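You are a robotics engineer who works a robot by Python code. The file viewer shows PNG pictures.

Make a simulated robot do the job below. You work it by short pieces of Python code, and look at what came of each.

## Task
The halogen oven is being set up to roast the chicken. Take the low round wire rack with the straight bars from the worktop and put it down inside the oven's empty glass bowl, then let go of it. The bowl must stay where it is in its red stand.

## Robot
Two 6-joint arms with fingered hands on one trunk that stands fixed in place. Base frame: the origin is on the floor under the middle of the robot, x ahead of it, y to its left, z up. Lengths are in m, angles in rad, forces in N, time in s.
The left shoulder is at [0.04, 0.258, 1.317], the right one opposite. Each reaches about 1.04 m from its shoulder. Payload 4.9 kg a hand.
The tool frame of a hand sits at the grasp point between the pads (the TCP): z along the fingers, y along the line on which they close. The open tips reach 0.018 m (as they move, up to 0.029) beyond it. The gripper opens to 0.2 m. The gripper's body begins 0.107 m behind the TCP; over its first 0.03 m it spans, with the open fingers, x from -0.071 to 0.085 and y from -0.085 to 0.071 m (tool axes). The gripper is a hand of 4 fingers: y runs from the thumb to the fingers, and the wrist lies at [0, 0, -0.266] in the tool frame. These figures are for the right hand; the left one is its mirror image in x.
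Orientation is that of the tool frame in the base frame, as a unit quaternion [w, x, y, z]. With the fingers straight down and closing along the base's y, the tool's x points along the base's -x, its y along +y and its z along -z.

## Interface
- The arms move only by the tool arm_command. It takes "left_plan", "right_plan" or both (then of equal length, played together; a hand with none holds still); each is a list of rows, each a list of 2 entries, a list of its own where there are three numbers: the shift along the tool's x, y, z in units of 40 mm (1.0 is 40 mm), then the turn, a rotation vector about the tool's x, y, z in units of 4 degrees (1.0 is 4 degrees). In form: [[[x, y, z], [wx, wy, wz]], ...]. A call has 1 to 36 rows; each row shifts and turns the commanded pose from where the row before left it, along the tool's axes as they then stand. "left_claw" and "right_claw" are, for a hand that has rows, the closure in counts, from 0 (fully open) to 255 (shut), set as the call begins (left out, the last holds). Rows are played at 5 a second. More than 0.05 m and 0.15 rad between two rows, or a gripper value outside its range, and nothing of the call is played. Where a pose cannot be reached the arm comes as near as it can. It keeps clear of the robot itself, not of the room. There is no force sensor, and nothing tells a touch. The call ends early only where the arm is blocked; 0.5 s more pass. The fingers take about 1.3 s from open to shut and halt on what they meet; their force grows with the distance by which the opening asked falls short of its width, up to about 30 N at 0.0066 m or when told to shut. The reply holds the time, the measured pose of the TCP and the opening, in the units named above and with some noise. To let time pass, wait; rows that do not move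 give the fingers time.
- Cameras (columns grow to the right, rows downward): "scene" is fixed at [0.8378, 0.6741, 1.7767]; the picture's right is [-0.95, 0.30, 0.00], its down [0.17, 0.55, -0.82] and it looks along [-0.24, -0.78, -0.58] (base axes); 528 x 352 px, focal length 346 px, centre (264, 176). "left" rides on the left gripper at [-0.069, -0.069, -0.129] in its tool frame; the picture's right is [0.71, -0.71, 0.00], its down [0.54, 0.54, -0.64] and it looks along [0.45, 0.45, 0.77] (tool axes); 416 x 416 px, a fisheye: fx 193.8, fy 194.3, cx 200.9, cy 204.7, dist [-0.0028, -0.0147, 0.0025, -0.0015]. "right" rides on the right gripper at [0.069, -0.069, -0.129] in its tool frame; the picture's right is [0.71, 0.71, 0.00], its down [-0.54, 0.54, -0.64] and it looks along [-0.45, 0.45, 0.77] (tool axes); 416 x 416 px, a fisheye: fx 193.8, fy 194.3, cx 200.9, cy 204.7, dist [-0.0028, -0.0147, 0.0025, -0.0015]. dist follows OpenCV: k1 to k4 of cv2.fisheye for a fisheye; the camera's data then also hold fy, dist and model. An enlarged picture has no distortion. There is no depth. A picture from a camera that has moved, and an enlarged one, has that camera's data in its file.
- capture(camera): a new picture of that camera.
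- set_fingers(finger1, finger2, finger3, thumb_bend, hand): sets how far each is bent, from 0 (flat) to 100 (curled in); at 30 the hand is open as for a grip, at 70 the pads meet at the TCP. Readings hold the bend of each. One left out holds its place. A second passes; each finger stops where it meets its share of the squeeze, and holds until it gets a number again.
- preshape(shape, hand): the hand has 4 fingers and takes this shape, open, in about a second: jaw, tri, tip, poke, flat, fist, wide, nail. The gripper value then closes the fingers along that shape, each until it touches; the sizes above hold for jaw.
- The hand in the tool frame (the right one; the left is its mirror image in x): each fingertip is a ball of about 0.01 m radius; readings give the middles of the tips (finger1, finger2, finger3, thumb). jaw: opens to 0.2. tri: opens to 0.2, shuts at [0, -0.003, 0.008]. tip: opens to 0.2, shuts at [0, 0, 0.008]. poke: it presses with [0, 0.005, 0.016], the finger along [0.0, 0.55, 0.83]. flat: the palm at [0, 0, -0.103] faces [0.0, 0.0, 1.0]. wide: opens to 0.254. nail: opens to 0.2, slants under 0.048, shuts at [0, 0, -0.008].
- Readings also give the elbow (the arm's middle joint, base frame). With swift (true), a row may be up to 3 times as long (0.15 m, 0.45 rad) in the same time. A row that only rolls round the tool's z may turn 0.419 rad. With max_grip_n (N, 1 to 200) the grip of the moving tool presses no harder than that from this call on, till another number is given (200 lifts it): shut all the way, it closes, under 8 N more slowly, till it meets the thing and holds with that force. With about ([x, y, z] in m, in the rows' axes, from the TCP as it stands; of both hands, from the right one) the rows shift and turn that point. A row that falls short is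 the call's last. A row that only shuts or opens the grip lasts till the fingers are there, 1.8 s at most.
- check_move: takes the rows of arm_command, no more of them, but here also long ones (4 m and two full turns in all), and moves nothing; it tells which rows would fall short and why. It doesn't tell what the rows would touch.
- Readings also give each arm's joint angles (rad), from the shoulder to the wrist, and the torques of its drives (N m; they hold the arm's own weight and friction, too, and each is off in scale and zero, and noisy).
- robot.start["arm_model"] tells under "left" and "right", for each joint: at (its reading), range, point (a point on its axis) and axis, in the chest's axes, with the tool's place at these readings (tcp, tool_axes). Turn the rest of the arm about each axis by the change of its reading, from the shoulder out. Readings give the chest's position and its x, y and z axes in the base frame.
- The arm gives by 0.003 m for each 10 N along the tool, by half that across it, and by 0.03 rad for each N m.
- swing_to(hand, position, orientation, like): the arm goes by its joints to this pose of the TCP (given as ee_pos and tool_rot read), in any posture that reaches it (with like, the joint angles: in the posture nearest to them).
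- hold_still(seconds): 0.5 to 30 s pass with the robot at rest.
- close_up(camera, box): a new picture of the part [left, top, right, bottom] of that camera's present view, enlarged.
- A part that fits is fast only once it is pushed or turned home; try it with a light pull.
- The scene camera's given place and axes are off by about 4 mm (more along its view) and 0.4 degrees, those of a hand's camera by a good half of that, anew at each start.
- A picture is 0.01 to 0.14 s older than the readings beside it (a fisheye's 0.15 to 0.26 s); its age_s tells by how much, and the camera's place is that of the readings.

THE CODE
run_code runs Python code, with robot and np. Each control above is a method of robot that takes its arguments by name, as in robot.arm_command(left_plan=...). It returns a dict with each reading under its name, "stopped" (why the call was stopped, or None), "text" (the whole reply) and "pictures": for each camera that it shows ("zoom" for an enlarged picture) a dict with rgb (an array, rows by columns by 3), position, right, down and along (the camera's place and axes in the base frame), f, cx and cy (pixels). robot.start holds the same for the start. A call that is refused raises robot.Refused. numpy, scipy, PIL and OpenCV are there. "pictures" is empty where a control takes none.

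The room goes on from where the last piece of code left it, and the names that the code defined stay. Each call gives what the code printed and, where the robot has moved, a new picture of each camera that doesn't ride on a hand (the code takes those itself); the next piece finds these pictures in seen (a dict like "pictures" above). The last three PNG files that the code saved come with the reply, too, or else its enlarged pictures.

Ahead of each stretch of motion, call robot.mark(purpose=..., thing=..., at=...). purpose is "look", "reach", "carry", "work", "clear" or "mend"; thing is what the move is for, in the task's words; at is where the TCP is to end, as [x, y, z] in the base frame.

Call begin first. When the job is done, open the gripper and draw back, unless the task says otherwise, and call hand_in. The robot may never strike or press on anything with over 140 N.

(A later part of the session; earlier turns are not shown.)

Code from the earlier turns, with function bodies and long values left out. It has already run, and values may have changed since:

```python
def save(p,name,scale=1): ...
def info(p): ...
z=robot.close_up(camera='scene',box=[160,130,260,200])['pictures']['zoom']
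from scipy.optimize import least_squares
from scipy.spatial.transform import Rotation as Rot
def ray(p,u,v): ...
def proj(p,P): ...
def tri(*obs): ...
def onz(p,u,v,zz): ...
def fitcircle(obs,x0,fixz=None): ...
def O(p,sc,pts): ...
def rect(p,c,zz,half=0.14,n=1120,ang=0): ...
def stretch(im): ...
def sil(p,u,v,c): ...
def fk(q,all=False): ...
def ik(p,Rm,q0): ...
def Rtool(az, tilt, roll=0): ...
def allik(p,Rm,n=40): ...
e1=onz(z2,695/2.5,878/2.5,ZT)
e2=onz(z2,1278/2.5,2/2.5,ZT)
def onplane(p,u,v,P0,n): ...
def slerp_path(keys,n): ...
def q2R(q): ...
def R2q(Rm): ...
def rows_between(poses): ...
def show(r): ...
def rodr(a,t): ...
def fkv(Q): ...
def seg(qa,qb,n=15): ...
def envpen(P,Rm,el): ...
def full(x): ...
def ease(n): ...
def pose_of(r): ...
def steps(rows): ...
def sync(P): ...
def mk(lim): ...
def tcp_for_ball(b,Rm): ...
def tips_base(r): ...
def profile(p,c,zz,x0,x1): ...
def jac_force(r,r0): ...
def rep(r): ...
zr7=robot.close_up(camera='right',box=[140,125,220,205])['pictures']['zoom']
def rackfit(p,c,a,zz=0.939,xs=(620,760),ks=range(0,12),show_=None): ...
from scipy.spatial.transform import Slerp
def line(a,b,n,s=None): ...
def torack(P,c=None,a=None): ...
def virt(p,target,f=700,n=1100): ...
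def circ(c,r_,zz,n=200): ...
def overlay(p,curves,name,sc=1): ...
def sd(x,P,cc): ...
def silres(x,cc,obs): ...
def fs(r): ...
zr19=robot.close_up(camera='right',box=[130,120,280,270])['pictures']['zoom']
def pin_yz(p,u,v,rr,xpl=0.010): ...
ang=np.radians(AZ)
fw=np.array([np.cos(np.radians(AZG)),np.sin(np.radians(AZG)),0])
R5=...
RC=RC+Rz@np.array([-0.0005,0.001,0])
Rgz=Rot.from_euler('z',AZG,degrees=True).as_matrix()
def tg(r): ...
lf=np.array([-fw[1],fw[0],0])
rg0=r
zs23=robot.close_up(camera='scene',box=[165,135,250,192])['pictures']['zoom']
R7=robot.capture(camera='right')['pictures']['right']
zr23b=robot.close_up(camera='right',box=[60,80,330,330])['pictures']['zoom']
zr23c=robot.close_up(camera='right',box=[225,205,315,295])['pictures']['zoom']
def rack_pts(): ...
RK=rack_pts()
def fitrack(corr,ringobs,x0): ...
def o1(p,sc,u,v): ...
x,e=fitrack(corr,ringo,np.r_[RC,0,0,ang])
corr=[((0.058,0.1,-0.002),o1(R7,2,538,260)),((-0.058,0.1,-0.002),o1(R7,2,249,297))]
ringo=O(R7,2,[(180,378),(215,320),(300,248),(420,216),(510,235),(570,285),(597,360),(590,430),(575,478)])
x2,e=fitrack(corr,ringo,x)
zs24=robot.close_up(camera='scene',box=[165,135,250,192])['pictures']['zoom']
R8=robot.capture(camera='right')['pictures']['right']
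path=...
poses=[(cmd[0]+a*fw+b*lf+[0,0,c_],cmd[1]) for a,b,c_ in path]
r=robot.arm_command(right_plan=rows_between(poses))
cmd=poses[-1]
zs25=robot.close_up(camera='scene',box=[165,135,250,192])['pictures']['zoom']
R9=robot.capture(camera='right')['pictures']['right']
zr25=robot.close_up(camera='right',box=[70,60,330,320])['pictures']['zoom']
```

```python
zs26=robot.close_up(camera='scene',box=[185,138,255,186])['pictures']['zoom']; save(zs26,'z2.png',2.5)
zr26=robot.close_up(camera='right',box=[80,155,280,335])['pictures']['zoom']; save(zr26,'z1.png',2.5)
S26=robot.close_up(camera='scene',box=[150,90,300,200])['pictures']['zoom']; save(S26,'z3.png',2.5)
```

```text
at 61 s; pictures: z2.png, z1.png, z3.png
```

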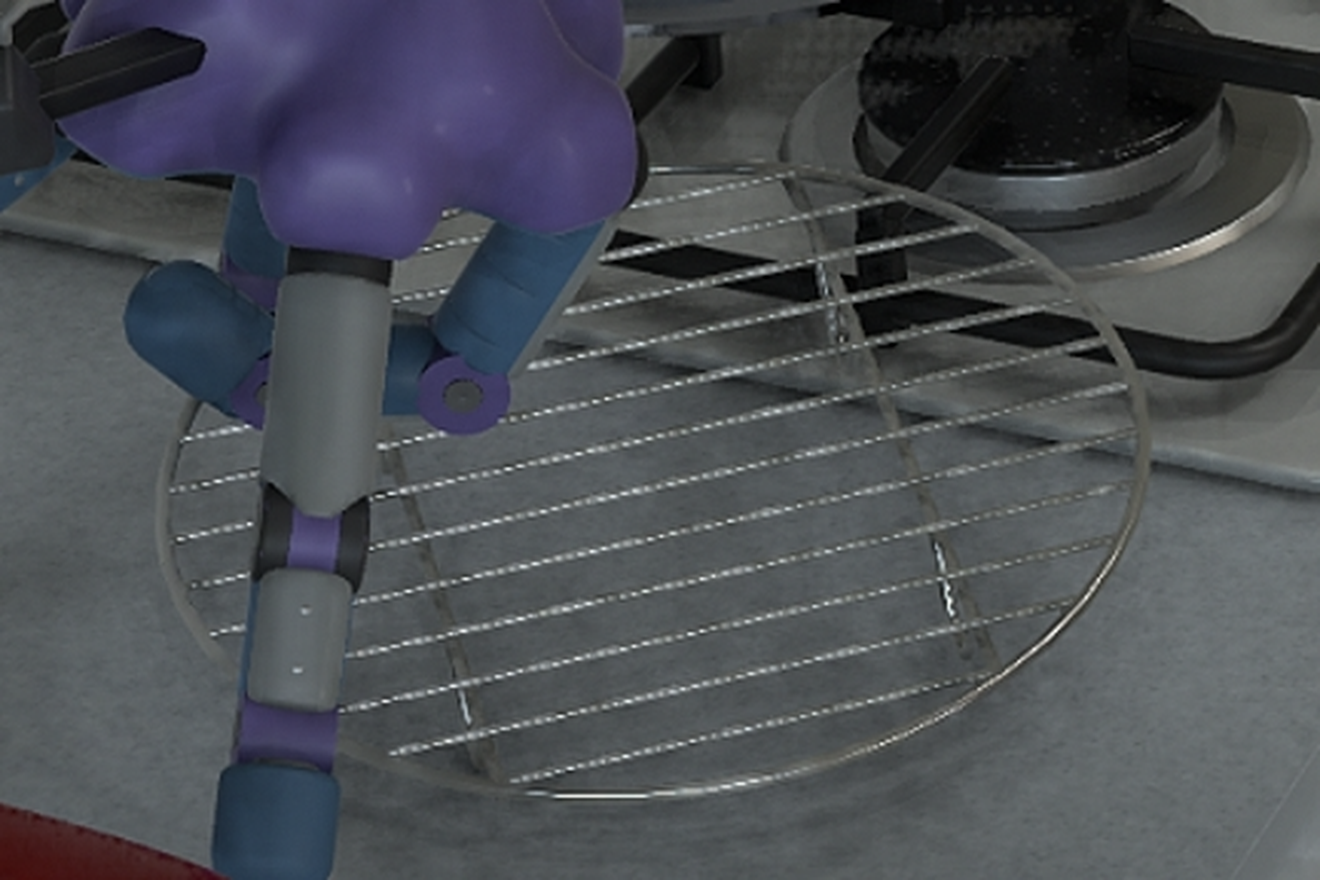

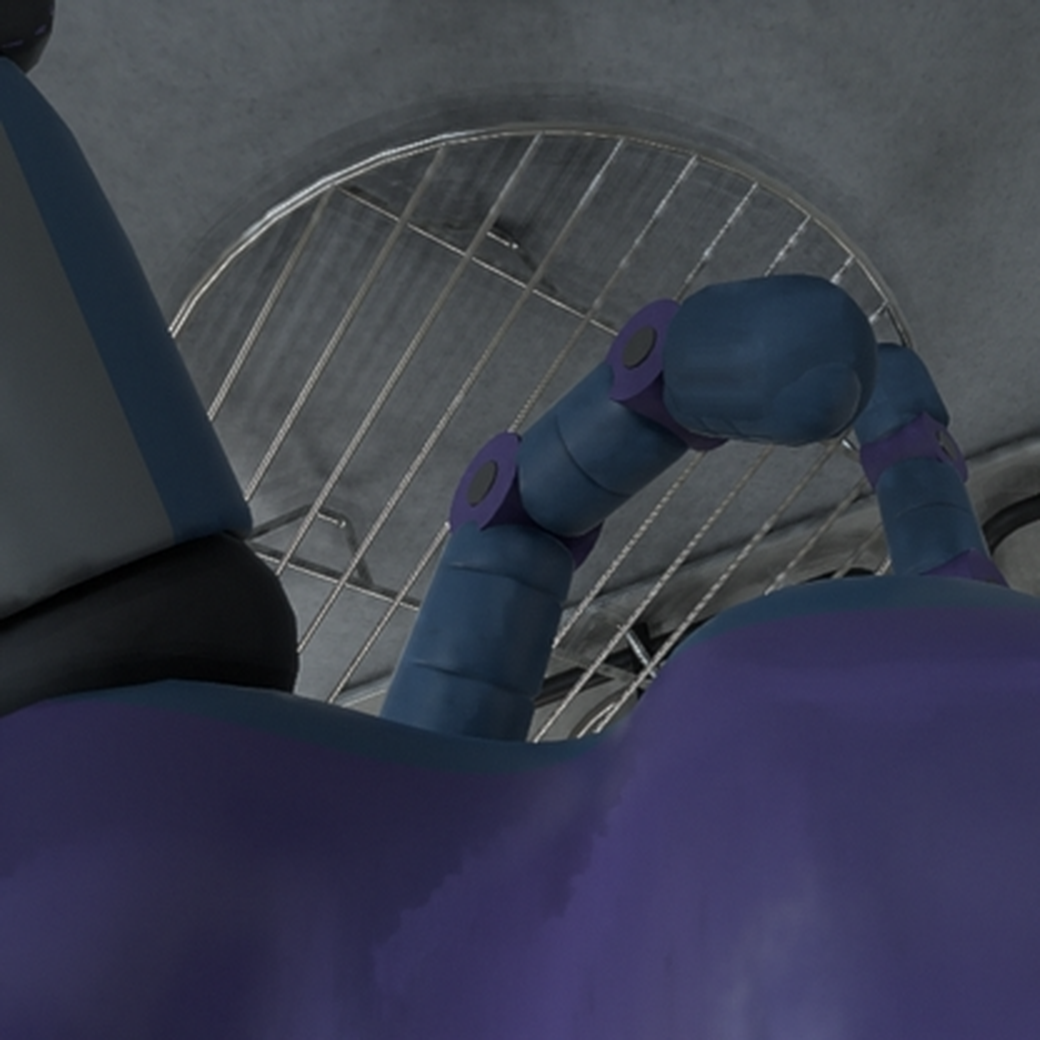

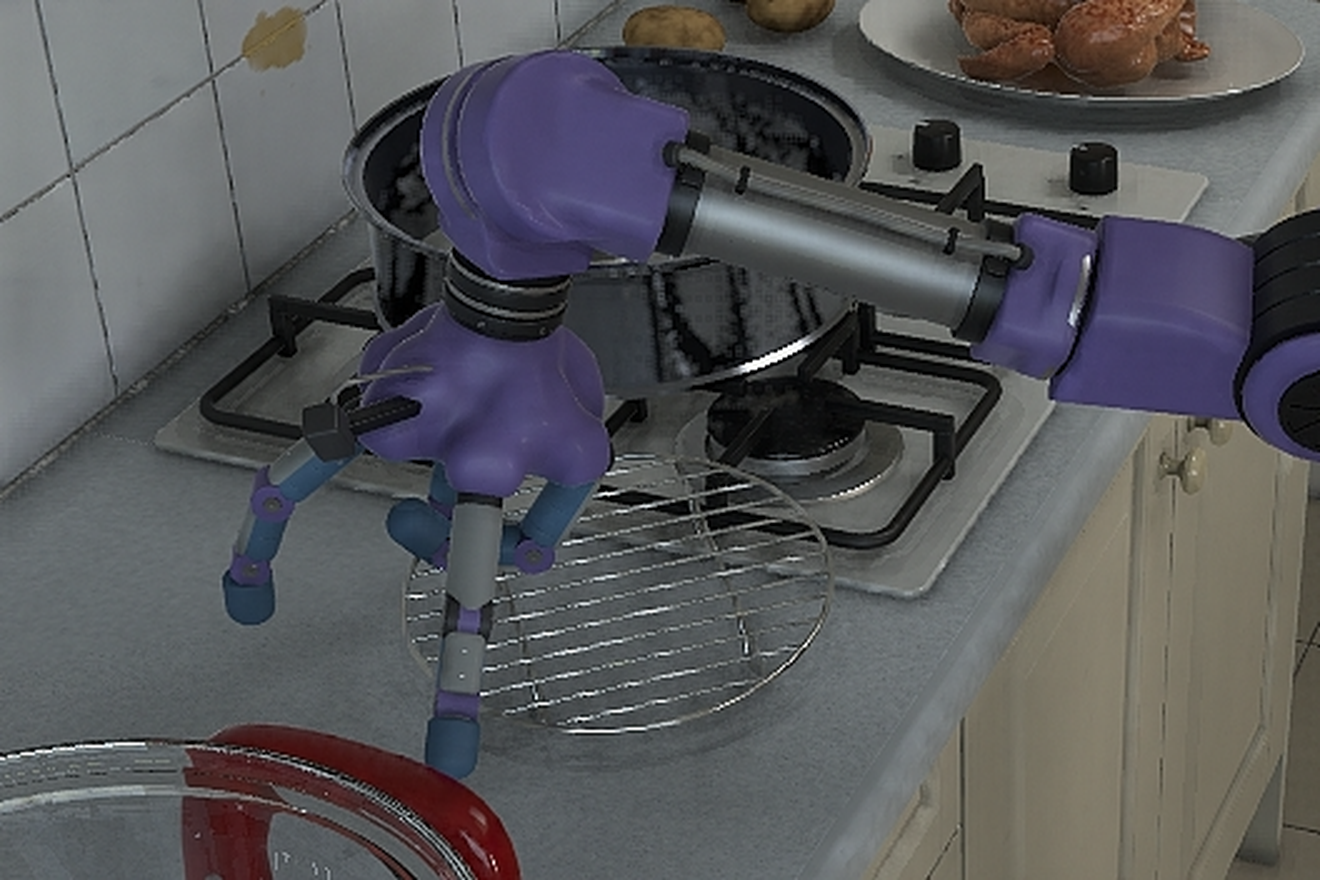

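```python
SOFF=np.array([0.0038,-0.009,0.0])
def corr_s(p): q=dict(p); q['position']=np.array(p['position'])+SOFF; return q
s26=corr_s(zs26)
corr=[((0.058,0.1,-0.002),o1(s26,2.5,497,783)),((-0.058,0.1,-0.002),o1(s26,2.5,997,673)),((-0.058,-0.1,-0.002),o1(s26,2.5,787,178)),((0.058,0.1,-0.002),o1(zr26,2.5,335,187)),((0.058,0.057,-0.027),o1(zr26,2.5,503,240)),((-0.058,0.057,-0.027),o1(zr26,2.5,330,518))]
ringo=O(s26,2.5,[(163,510),(190,410),(660,169),(790,170),(950,210),(1080,300),(1143,430),(1110,565),(1000,677),(800,772),(620,795),(380,757),(205,635)])+O(zr26,2.5,[(177,328),(270,218),(440,137),(560,127),(700,153),(810,212),(890,303)])
xr,e=fitrack(corr,ringo,np.r_[0.65,-0.62,0.94,0,0,0]); RR=Rot.from_rotvec(xr[3:]).as_matrix(); print(xr,e,'normal',RR[:,2],'tilt',np.degrees(np.arccos(RR[2,2])),'az',np.degrees(np.arctan2(RR[1,0],RR[0,0])))
for f_ in [(.058,.057),(.058,-.057),(-.058,.057),(-.058,-.057)]: print(f_,RR@np.r_[f_,-0.0285]+xr[:3])
W=RK@RR.T+xr[:3]
overlay(s26,[(W,'yellow')],'z1.png',2.5); overlay(zr26,[(W,'yellow')],'z2.png',2.5)
s0c=corr_s(z)
print('hob edge',onz(*o1(s0c,2.5,1255,435),0.908),onz(*o1(s0c,2.5,60,200),0.908))
print('grate frame',onz(*o1(s0c,2.5,1180,347),0.925),onz(*o1(s0c,2.5,740,265),0.925),onz(*o1(s0c,2.5,560,228),0.925),'prong foot',onz(*o1(s0c,2.5,937,335),0.913))
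print('edge',e1+SOFF,e2+SOFF)
```

```text
[ 0.6506 -0.6038  0.9465 -0.1016  0.0503  0.021 ] 0.0022138513582759534 normal [0.0491 0.1019 0.9936] tilt 6.492203174203373 az 1.0542437473420523
(0.058, 0.057) [ 0.7058 -0.549   0.9095]
(0.058, -0.057) [ 0.7085 -0.6624  0.921 ]
(-0.058, 0.057) [ 0.5899 -0.5511  0.9154]
(-0.058, -0.057) [ 0.5926 -0.6645  0.9269]
hob edge [ 0.4808 -0.5997  0.908 ] [ 0.8823 -0.8997  0.908 ]
grate frame [ 0.4977 -0.6391  0.925 ] [ 0.6404 -0.7438  0.925 ] [ 0.7008 -0.791   0.925 ] prong foot [ 0.577  -0.6923  0.913 ]
edge [0.9616 0.0863 0.907 ] [ 0.4169 -0.6179  0.907 ]
at 61 s; pictures: z1.png, z2.png
```

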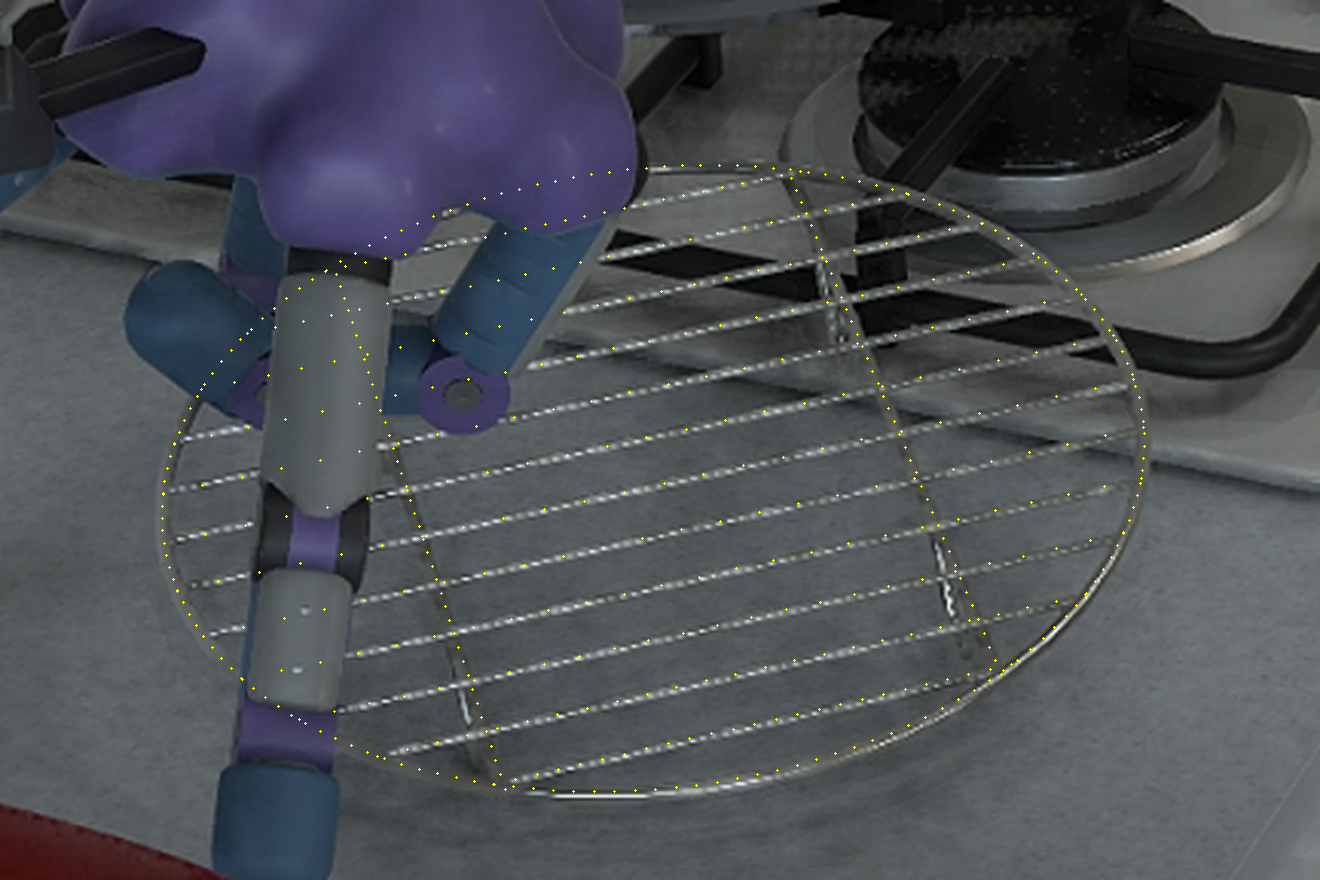

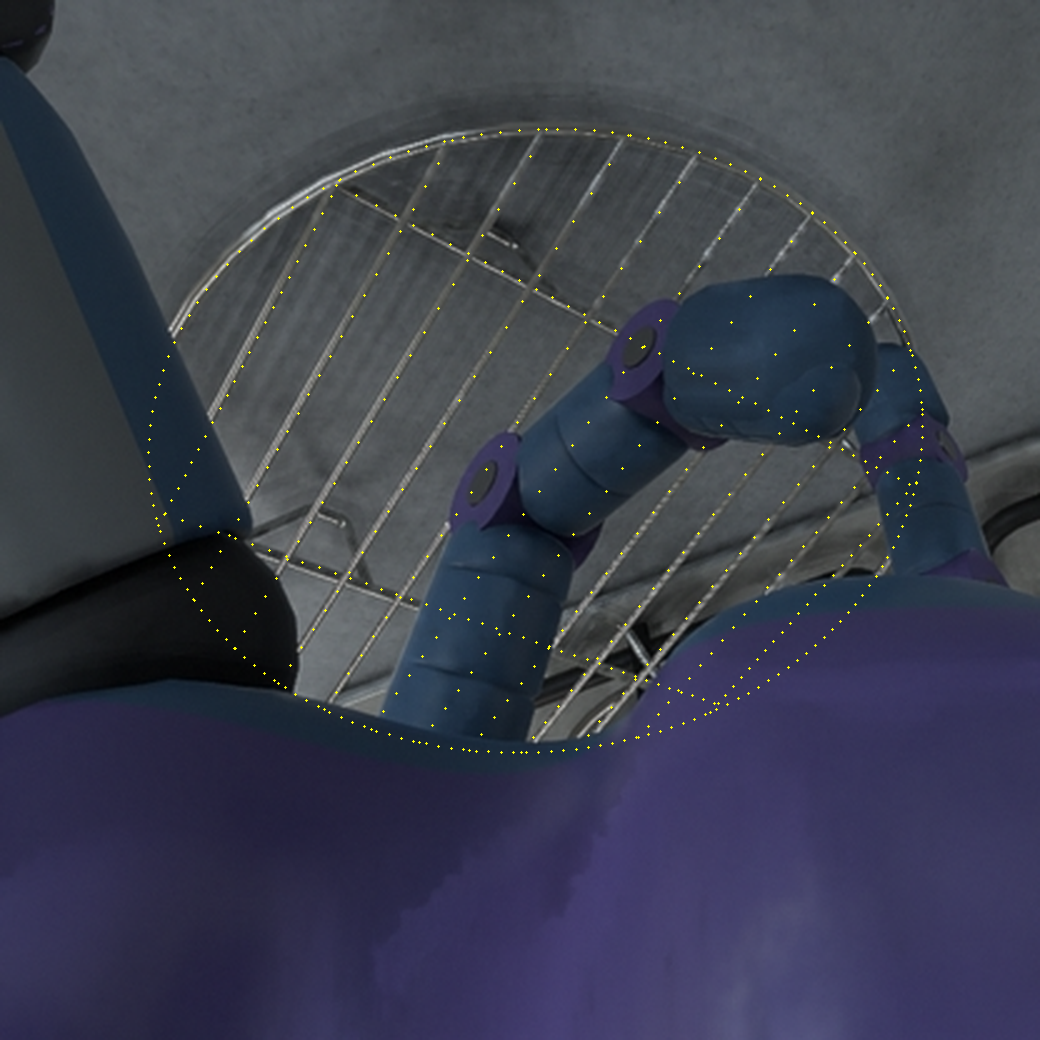

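```python
cam_p=np.array([0.069,-0.069,-0.129]); cam_R=np.array([[0.7071,0.7071,0],[-0.5417,0.5417,-0.6428],[-0.4545,0.4545,0.766]])
def tray(p,u,v):
    o,d=ray(p,u,v); dc=np.array([d@p['right'],d@p['down'],d@p['along']]); return dc@cam_R
Rst=robot.start; 
Rfe=R5
obsT=[((Rfe,179/2,215/2),(Rfe,149/2,287/2),(0.1096,0.0078)),((Rfe,127/2,196/2),(Rfe,105/2,277/2),(0.1373,-0.0069)),((Rfe,313/2,311/2),(Rfe,213/2,304/2),(0.0391,0.008)),((zr7,282/2,403/2),None,(0.0315,0.0078)),((zr19,220/2.5,288/2.5),None,(0.0252,-0.0079)),((Rfe,121/2,193/2),(Rfe,100/2,277/2),(0.1416,-0.0112))]
obsF=[((Rfe,628/2,213/2),(Rfe,667/2,285/2),(0.1092,0.0082)),((Rfe,622/2,215/2),(Rfe,674/2,284/2),(0.1026,0.0082)),((Rfe,614/2,221/2),(Rfe,674/2,284/2),(0.0948,0.0087)),((Rfe,703/2,188/2),(Rfe,705/2,278/2),(0.1462,-0.0133))]
def pin(o,thumb,off,w=0.0105):
    d=tray(o[0],o[1]-.25,o[2]-.25); c0=cam_p+off
    P=c0+d*((w-c0[0])/d[0] if thumb else (-w-c0[1])/d[1])
    return np.array([-P[1] if thumb else P[0],P[2]])
def resid(x):
    out=[]
    for ob,th in ((obsT,True),(obsF,False)):
        for a,b,t in ob:
            D=pin(a,th,x[:3]); out.append(np.linalg.norm(D-t)-x[3])
            if b: out.append(np.linalg.norm(D-pin(b,th,x[:3],0.0115))-x[4])
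    return np.r_[out,x[:3]*0.2]
s=least_squares(resid,[0,0,0,0.025,0.038]); print(s.x,np.abs(s.fun).max())
for ob,th in ((obsT,True),(obsF,False)):
    for a,b,t in ob:
        D=pin(a,th,s.x[:3]); v=np.array(t)-D; txt='tip %s DIP %s distal lean %.0f'%(t,D,np.degrees(np.arctan2(*v)))
        if b: Pp=pin(b,th,s.x[:3],0.0115); txt+=' PIP %s middle %.0f'%(Pp,np.degrees(np.arctan2(*(D-Pp))))
        print(txt)
```

```text
[-0.0004  0.0004  0.003   0.0246  0.0416] 0.0017620333788687728
tip (0.1096, 0.0078) DIP [ 0.1062 -0.017 ] distal lean 8 PIP [ 0.0915 -0.0546] middle 21
tip (0.1373, -0.0069) DIP [ 0.1223 -0.027 ] distal lean 37 PIP [ 0.1007 -0.0612] middle 32
tip (0.0391, 0.008) DIP [ 0.0515 -0.0128] distal lean -31 PIP [ 0.0769 -0.0447] middle -38
tip (0.0315, 0.0078) DIP [ 0.0447 -0.0118] distal lean -34
tip (0.0252, -0.0079) DIP [ 0.0497 -0.0117] distal lean -81
tip (0.1416, -0.0112) DIP [ 0.1245 -0.0277] distal lean 46 PIP [ 0.1015 -0.0622] middle 34
tip (0.1092, 0.0082) DIP [ 0.1074 -0.017 ] distal lean 4 PIP [ 0.0938 -0.0565] middle 19
tip (0.1026, 0.0082) DIP [ 0.1056 -0.0157] distal lean -7 PIP [ 0.0951 -0.0577] middle 14
tip (0.0948, 0.0087) DIP [ 0.102  -0.0156] distal lean -17 PIP [ 0.0951 -0.0577] middle 9
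tip (0.1462, -0.0133) DIP [ 0.1299 -0.032 ] distal lean 41 PIP [ 0.1014 -0.0625] middle 43
at 61 s; pictures: none, as the robot has not moved
```

```python
import inspect
p=robot.capture(camera="right")
print(p.keys())
print(p['text'])
save(p['pictures']['right'],'r_now.png',2)
s=robot.capture(camera="scene")
save(s['pictures']['scene'],'s_now.png',2)
```

```text
dict_keys(['stopped', 'text', 'taken', 'pictures'])
taken
at 61 s; pictures: r_now.png, s_now.png
```

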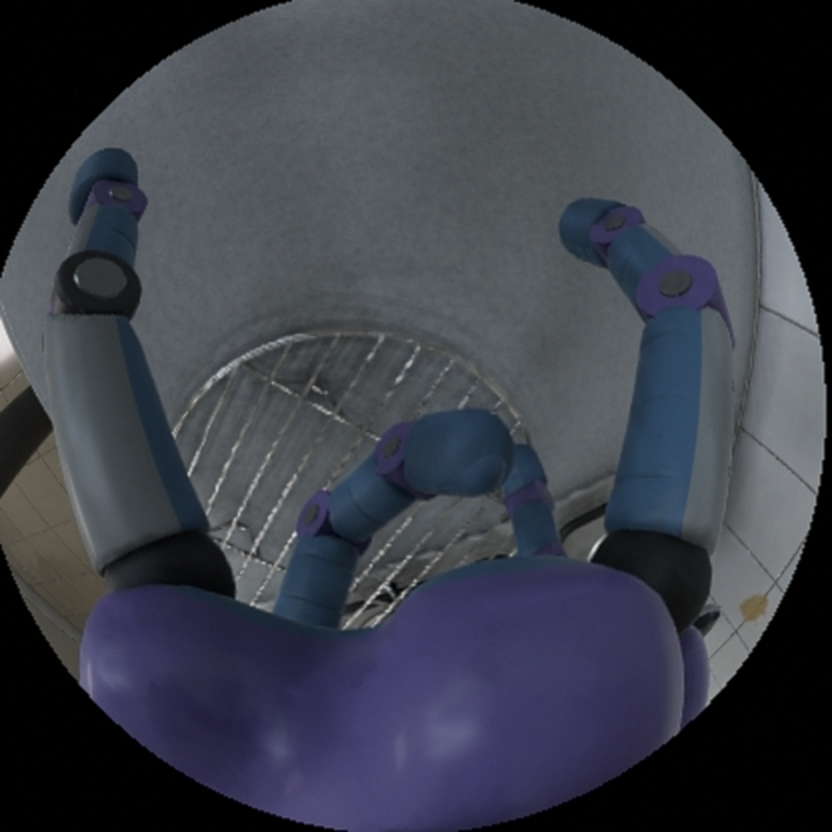

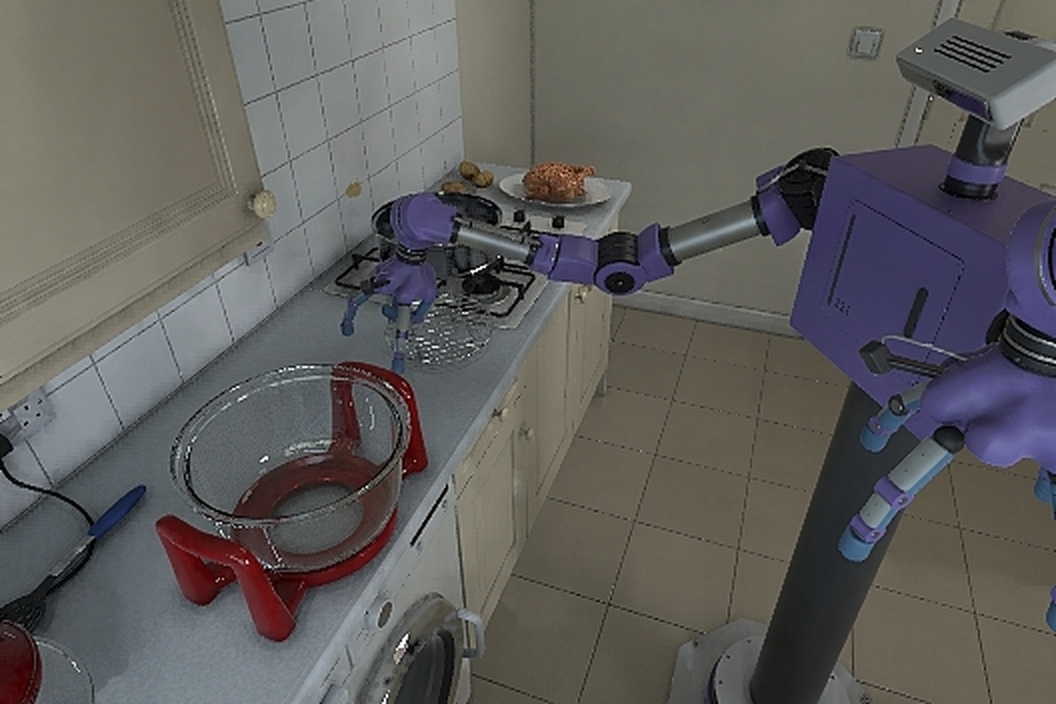

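```python
L=[]
for k,v in list(globals().items()):
    if isinstance(v,dict) and 'right_fingertips' in v:
        L.append((v['clock'],k,v))
for c_,k,v in sorted(L,key=lambda t:t[0]):
    print(c_,k,v['right_shape'],np.round(v['right_ee_pos'],4).tolist(),v['right_bend'],np.round(v['right_fingertips'],4).tolist())
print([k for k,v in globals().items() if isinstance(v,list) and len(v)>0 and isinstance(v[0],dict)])
print(L[-1][2]['text'])
```

```text
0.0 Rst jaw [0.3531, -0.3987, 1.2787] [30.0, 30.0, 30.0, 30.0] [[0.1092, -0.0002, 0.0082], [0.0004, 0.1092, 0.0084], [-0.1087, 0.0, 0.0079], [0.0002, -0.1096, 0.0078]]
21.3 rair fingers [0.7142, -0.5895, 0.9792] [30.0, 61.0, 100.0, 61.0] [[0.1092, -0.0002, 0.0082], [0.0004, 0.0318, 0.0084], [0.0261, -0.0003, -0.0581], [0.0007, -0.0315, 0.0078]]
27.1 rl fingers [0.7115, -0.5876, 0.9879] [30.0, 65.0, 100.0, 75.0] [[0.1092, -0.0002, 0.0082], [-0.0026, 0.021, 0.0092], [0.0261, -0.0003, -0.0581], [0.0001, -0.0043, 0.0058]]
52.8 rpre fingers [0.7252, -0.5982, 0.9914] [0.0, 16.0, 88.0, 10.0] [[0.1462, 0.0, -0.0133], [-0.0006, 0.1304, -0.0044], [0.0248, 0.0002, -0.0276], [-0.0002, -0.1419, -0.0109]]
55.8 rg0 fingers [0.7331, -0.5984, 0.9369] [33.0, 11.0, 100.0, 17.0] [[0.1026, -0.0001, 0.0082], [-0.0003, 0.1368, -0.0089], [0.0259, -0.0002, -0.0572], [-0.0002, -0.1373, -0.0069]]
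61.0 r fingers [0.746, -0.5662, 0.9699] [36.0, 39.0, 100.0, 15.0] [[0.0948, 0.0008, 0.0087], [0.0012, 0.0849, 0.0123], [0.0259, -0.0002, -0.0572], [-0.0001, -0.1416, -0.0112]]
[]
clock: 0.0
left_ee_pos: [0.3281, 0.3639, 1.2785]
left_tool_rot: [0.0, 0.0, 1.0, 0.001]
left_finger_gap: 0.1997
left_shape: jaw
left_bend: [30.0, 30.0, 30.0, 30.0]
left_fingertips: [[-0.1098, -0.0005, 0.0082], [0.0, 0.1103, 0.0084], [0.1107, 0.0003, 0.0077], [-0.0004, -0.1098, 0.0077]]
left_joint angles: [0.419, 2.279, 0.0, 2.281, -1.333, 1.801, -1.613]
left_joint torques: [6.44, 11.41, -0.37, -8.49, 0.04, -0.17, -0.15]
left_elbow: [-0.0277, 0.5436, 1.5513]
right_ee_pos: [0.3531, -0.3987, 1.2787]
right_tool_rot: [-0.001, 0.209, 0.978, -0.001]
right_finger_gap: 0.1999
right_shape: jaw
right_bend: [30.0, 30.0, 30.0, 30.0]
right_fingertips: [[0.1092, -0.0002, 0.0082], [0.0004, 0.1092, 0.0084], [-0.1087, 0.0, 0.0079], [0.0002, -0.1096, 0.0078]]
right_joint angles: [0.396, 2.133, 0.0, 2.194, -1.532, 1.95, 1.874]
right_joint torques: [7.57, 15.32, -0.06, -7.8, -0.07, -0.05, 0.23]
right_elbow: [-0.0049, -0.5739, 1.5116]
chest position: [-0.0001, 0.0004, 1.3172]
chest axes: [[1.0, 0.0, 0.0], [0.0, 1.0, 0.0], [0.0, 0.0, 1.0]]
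at 61 s; pictures: none, as the robot has not moved
```

```python
z1=robot.close_up(camera="right",box=[10,60,110,160])['pictures']['zoom']; save(z1,'z1.png',1)
z2=robot.close_up(camera="right",box=[270,85,370,185])['pictures']['zoom']; save(z2,'z2.png',1)
z3=robot.close_up(camera="scene",box=[165,125,265,200])['pictures']['zoom']; save(z3,'z3.png',1)
print(z1['rgb'].shape,z3['rgb'].shape, cmd, xr)
```

```text
(416, 416, 3) (352, 528, 3) (array([ 0.7457, -0.566 ,  0.9692]), array([[ 0.9565, -0.1392,  0.2563],
       [-0.1344, -0.9903, -0.036 ],
       [ 0.2588, -0.    , -0.9659]])) [ 0.6506 -0.6038  0.9465 -0.1016  0.0503  0.021 ]
at 61 s; pictures: z1.png, z2.png, z3.png
```

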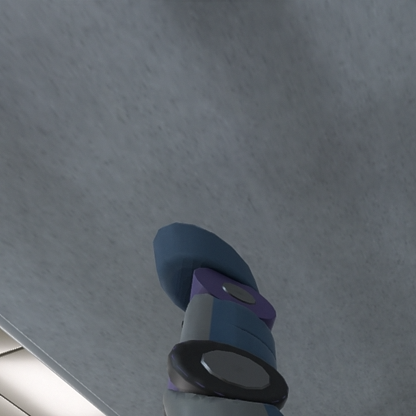

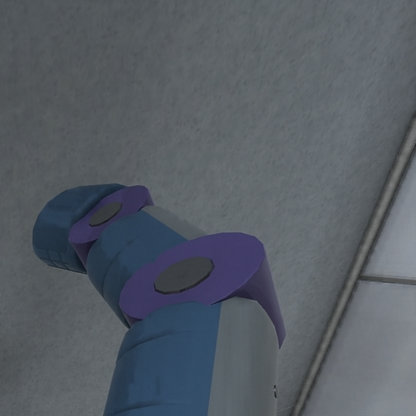

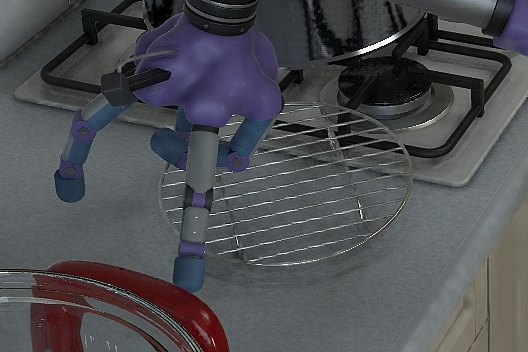

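```python
def bez(P,s):
    from math import comb
    n=len(P)-1; return sum(comb(n,i)*(1-s)**(n-i)*s**i*np.array(P[i]) for i in range(n+1))
AZP=25
fwp=np.array([np.cos(np.radians(AZP)),np.sin(np.radians(AZP)),0])
tgt=(xr[:3]-0.022*fwp+np.array([0,0,0.055]),Rtool(AZP,25))
n=11;S=ease(n)
sl=Slerp([0,1],Rot.from_matrix([cmd[1],tgt[1]]))
P=[cmd[0],cmd[0]+[0,0,0.06],tgt[0]+[0.02,0.01,0.015],tgt[0]]
poses=[(bez(P,s),sl(np.clip((s-0.1)/0.9,0,1)).as_matrix()) for s in S]
rows=rows_between(poses);print(steps(rows))
RRn=Rot.from_rotvec(xr[3:]).as_matrix()[:,2]
tips=np.array(r['right_fingertips']+[[-0.045,0,-0.048]])
for pp,Rm in poses:
    T=tips@Rm.T+pp
    print(pp.round(3),((T-xr[:3])@RRn).round(3))
print(robot.check_move(right_plan=rows)['text'])
q,e=ik(*tgt,r['right_joint angles']);print(q.round(2),e)
```

```text
(np.float64(0.0204), np.float64(0.08))
[ 0.746 -0.566  0.969] [0.05  0.011 0.093 0.057 0.064]
[ 0.745 -0.566  0.977] [0.058 0.018 0.101 0.065 0.072]
[ 0.742 -0.567  0.988] [0.069 0.029 0.111 0.075 0.082]
[ 0.734 -0.57   0.998] [0.081 0.039 0.121 0.085 0.09 ]
[ 0.722 -0.575  1.007] [0.091 0.046 0.129 0.093 0.096]
[ 0.705 -0.582  1.012] [0.097 0.05  0.133 0.096 0.098]
[ 0.686 -0.59   1.014] [0.1   0.051 0.133 0.095 0.096]
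[ 0.668 -0.597  1.013] [0.1   0.049 0.13  0.092 0.091]
[ 0.652 -0.604  1.01 ] [0.099 0.045 0.126 0.086 0.085]
[ 0.641 -0.608  1.007] [0.096 0.042 0.121 0.081 0.08 ]
[ 0.634 -0.612  1.004] [0.094 0.039 0.118 0.076 0.075]
[ 0.631 -0.613  1.001] [0.092 0.037 0.115 0.072 0.072]
every row is in reach
right fingertips at the last pose, as now bent (base frame): [[0.712, -0.575, 1.034], [0.673, -0.688, 0.99], [0.63, -0.613, 1.064], [0.567, -0.486, 1.011]]
[ 0.42  0.99  0.    1.37  1.74 -1.83  1.57] 1.0272113944613854e-13
at 61 s; pictures: scene
```

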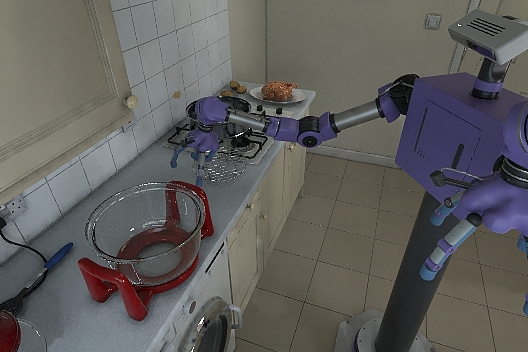

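```python
T,pts,axs=fk(q,True);print(pts.round(3))
robot.mark(purpose="mend",thing="low round wire rack",at=tgt[0].round(3).tolist())
r=robot.arm_command(right_plan=rows);cmd=tgt
show(r)
r=robot.set_fingers(finger2=12,hand="right");fs(r)
pA=robot.capture(camera="right")['pictures']['right'];save(pA,'pA.png',2)
zs=robot.close_up(camera="scene",box=[175,130,265,200])['pictures']['zoom']; save(zs,'zs.png',2)
```

```text
[[ 0.04  -0.181  1.317]
 [ 0.04  -0.258  1.317]
 [ 0.065 -0.351  1.261]
 [ 0.153 -0.569  1.142]
 [ 0.274 -0.616  1.161]
 [ 0.529 -0.661  1.242]
 [ 0.55  -0.651  1.192]]
stopped None
clock 63.6
right_ee_pos [0.6307, -0.6127, 1.0007]
right_tool_rot [-0.047, 0.953, 0.213, 0.212]
right_finger_gap 0.1571
right_bend [36.0, 39.0, 100.0, 15.0]
right_fingertips [[0.0948, 0.0008, 0.0087], [0.0012, 0.0849, 0.0123], [0.0259, -0.0002, -0.0572], [-0.0001, -0.1416, -0.0112]]
right_joint angles [0.419, 0.984, 0.0, 1.375, 1.744, -1.829, 1.567]
right_joint torques [18.35, 22.79, 0.13, 7.05, 0.61, 0.69, 0.33]
64.8 fingers 0.1568 [36.0, 13.0, 100.0, 14.0] [[0.0948, 0.0008, 0.0087], [-0.0002, 0.1362, -0.0057], [0.0259, -0.0002, -0.0572], [0.0006, -0.1423, -0.0097]]
at 65 s; pictures: scene, pA.png, zs.png
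```

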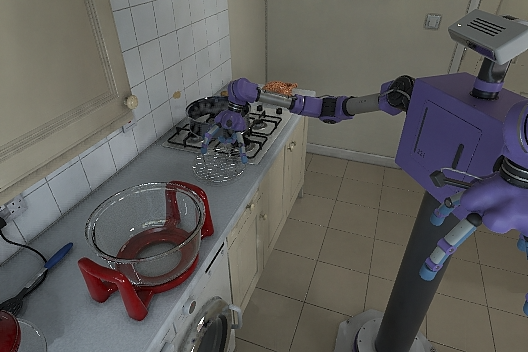

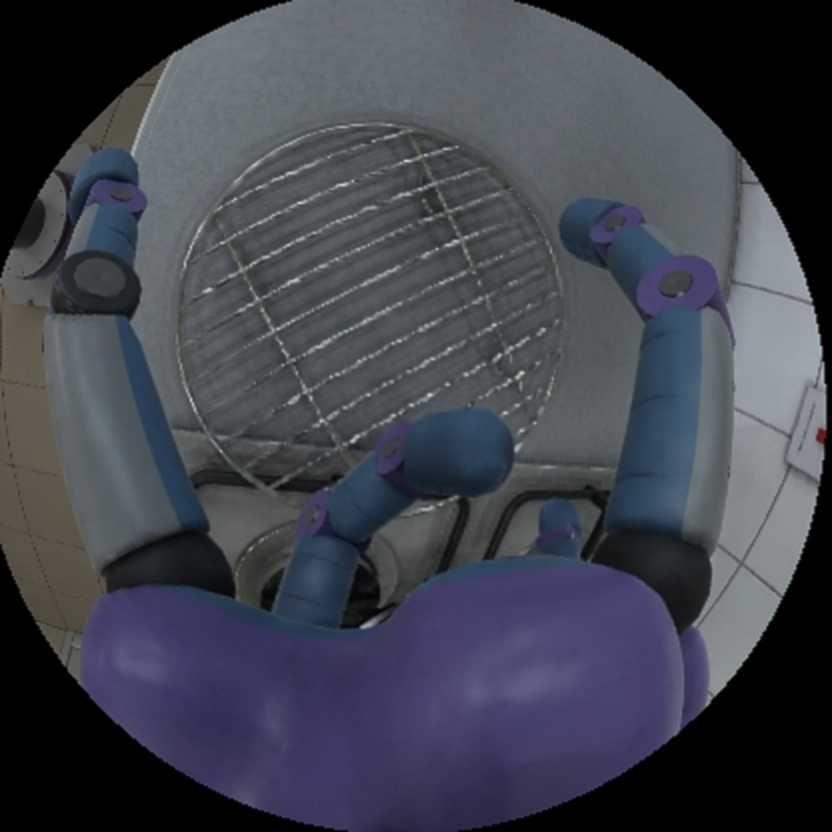

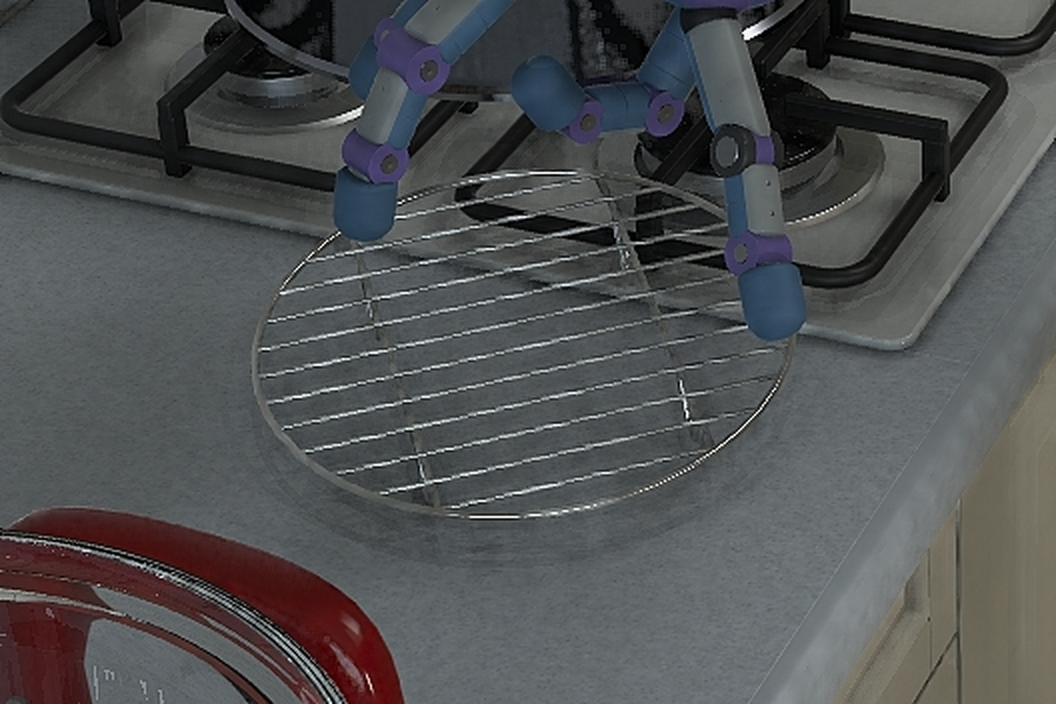

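```python
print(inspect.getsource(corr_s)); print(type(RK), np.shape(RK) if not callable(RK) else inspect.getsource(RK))
zA=robot.close_up(camera="right",box=[70,50,290,270])['pictures']['zoom']
zsc=corr_s(zs)
def rackpts(x):
    Rm=Rot.from_rotvec(x[3:]).as_matrix(); return RK@Rm.T+x[:3]
overlay(zA,[(rackpts(xr),'red')],'oA.png',2.4)
overlay(zsc,[(rackpts(xr),'red')],'oS.png',2)
```

```text
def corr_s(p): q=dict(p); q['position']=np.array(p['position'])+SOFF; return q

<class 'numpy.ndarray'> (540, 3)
at 65 s; pictures: oA.png, oS.png
```

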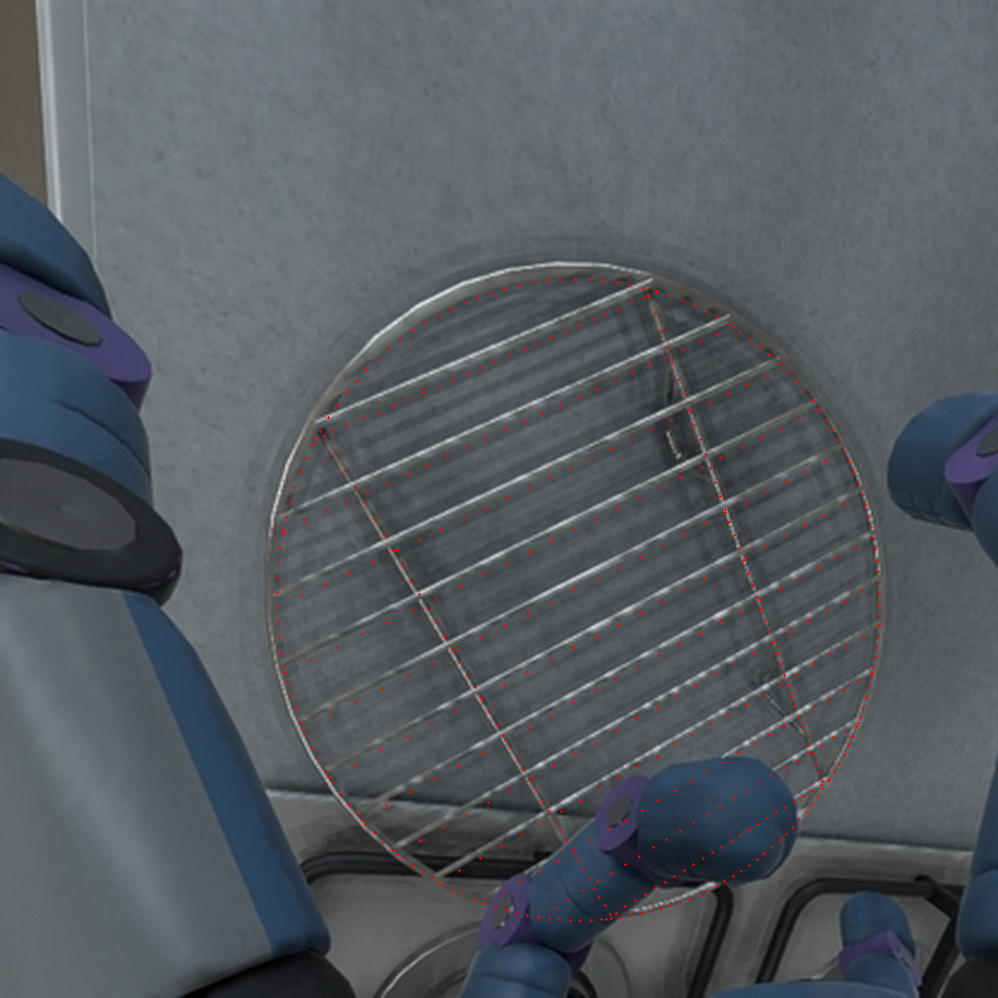

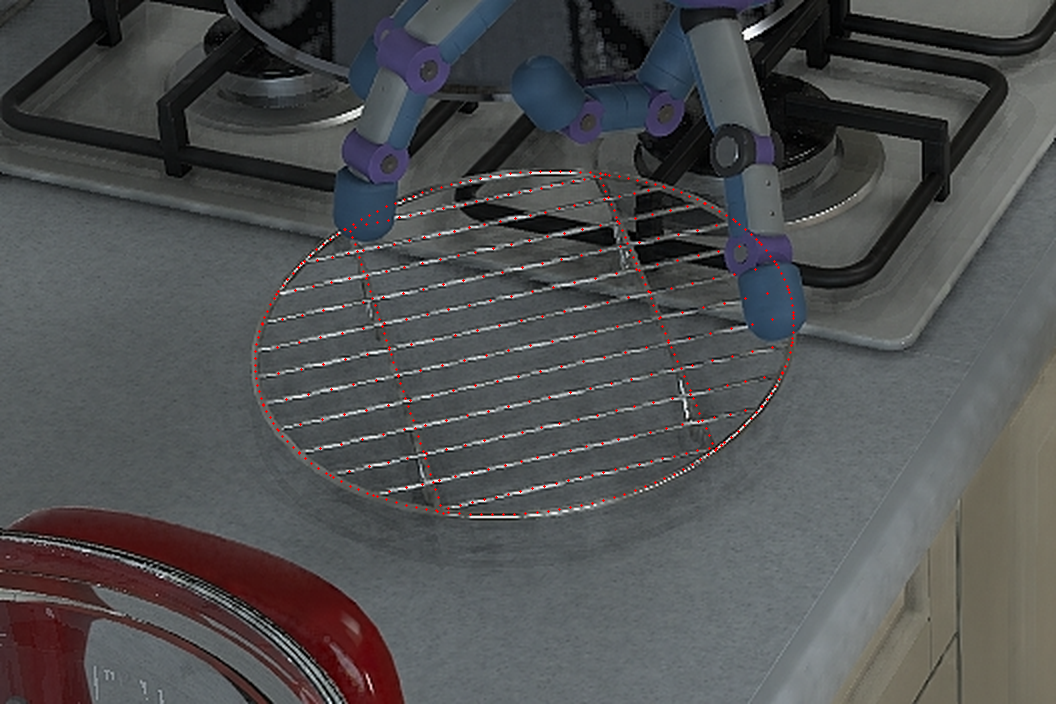

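```python
from scipy import ndimage as ndi
def ridge_obs(p,x,w,masks=(),bars=True,ring=True):
    g=p['rgb'].astype(float).mean(2); Rm=Rot.from_rotvec(x[3:]).as_matrix(); out=[]
    items=[]
    if bars:
        for k in range(12):
            y=(k-5.5)*0.01812; h=np.sqrt(0.1166**2-y*y)-0.012
            for xx in np.arange(-h,h,0.012):
                if abs(abs(xx)-0.058)>0.008: items.append(('b',y,np.array([xx,y,0]),np.array([1,0,0.])))
    if ring:
        for t in np.arange(0,2*np.pi,0.07): items.append(('r',0,0.1166*np.array([np.cos(t),np.sin(t),0]),np.array([-np.sin(t),np.cos(t),0])))
    for kind,y,P,t in items:
        W=Rm@P+x[:3]; a,b=proj(p,[W,W+0.002*Rm@t]); tt=(b-a)/np.linalg.norm(b-a); nn=np.array([-tt[1],tt[0]])
        if not(8<a[0]<g.shape[1]-8 and 8<a[1]<g.shape[0]-8): continue
        s=np.arange(-w,w+.01,0.25)
        pts_=a[None,None]+s[:,None,None]*nn+np.arange(-2,2.1,1)[None,:,None]*tt
        rgb=np.stack([ndi.map_coordinates(p['rgb'][...,c].astype(float),[pts_[...,1],pts_[...,0]],order=1) for c in range(3)],-1)
        if (rgb[...,2]-rgb[...,0]).max()>22: continue
        pr=rgb.mean((1,2)); d=pr-np.median(pr); i=np.argmax(d)
        if d[i]<14 or i in (0,len(s)-1): continue
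        m=(abs(s-s[i])<=1.25); c=(s[m]*np.clip(d[m],0,None)).sum()/np.clip(d[m],0,None).sum()
        out.append((kind,y,p,*(a+c*nn)))
    return out
def fit2(obs,x0,dz0=0):
    rr=[(k,y,*ray(p,u,v)) for k,y,p,u,v in obs]
    def res(x):
        Rm=Rot.from_rotvec(x[3:6]).as_matrix();out=[]
        for k,y,o,d in rr:
            o2=Rm.T@(o-x[:3]);d2=Rm.T@d
            if k=='b':
                nrm=np.cross(d2,[1,0,0]);nrm/=np.linalg.norm(nrm);out.append((o2-[0,y,x[6]])@nrm)
            else:
                W=o2-d2*o2[2]/d2[2];u=W/np.linalg.norm(W);t=np.array([-u[1],u[0],0]);nrm=np.cross(d2,t);nrm/=np.linalg.norm(nrm);out.append((W-0.1166*u)@nrm)
        return np.r_[out,0.3*(x[6]-dz0)]
    s=least_squares(res,np.r_[x0[:6],dz0],loss='soft_l1',f_scale=0.0006);return s.x,np.median(np.abs(s.fun))
x=xr.copy()
for it,w in enumerate([6,5,4,4]):
    oa=ridge_obs(zA,x,w); os_=ridge_obs(zsc,x,3)
    xx,e=fit2(oa+os_,x);x=xx[:6]
    print(len(oa),len(os_),xx.round(4),e,Rot.from_rotvec(x[3:]).as_matrix()[:,2].round(3))
xa,e=fit2(oa,x);print('hand only',xa.round(4),e,Rot.from_rotvec(xa[3:6]).as_matrix()[:,2].round(3))
xs_,e=fit2(os_,x);print('scene only',xs_.round(4),e,Rot.from_rotvec(xs_[3:6]).as_matrix()[:,2].round(3))
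overlay(zA,[(rackpts(xa[:6]),'red')],'oA.png',2.4)
overlay(zsc,[(rackpts(xa[:6]),'red')],'oS.png',2)
```

```text
143 190 [ 0.6507 -0.6004  0.948  -0.1017  0.0512  0.0164  0.0006] 0.00016476127738472975 [0.05  0.102 0.994]
171 186 [ 0.6507 -0.6004  0.9481 -0.102   0.0516  0.0166  0.0006] 0.00016135048216237734 [0.051 0.102 0.993]
172 188 [ 0.6507 -0.6004  0.9481 -0.1021  0.0518  0.0165  0.0005] 0.0001606784703719102 [0.051 0.102 0.993]
172 187 [ 0.6507 -0.6004  0.9481 -0.1021  0.0519  0.0165  0.0005] 0.00016237893423442265 [0.051 0.102 0.993]
hand only [ 0.6502 -0.6004  0.9478 -0.1041  0.0487  0.0182  0.0002] 8.380077060360911e-05 [0.048 0.104 0.993]
scene only [ 0.6521 -0.596   0.9508 -0.0995  0.0585  0.0043  0.0006] 0.00016031664795115988 [0.058 0.099 0.993]
at 65 s; pictures: oA.png, oS.png
```

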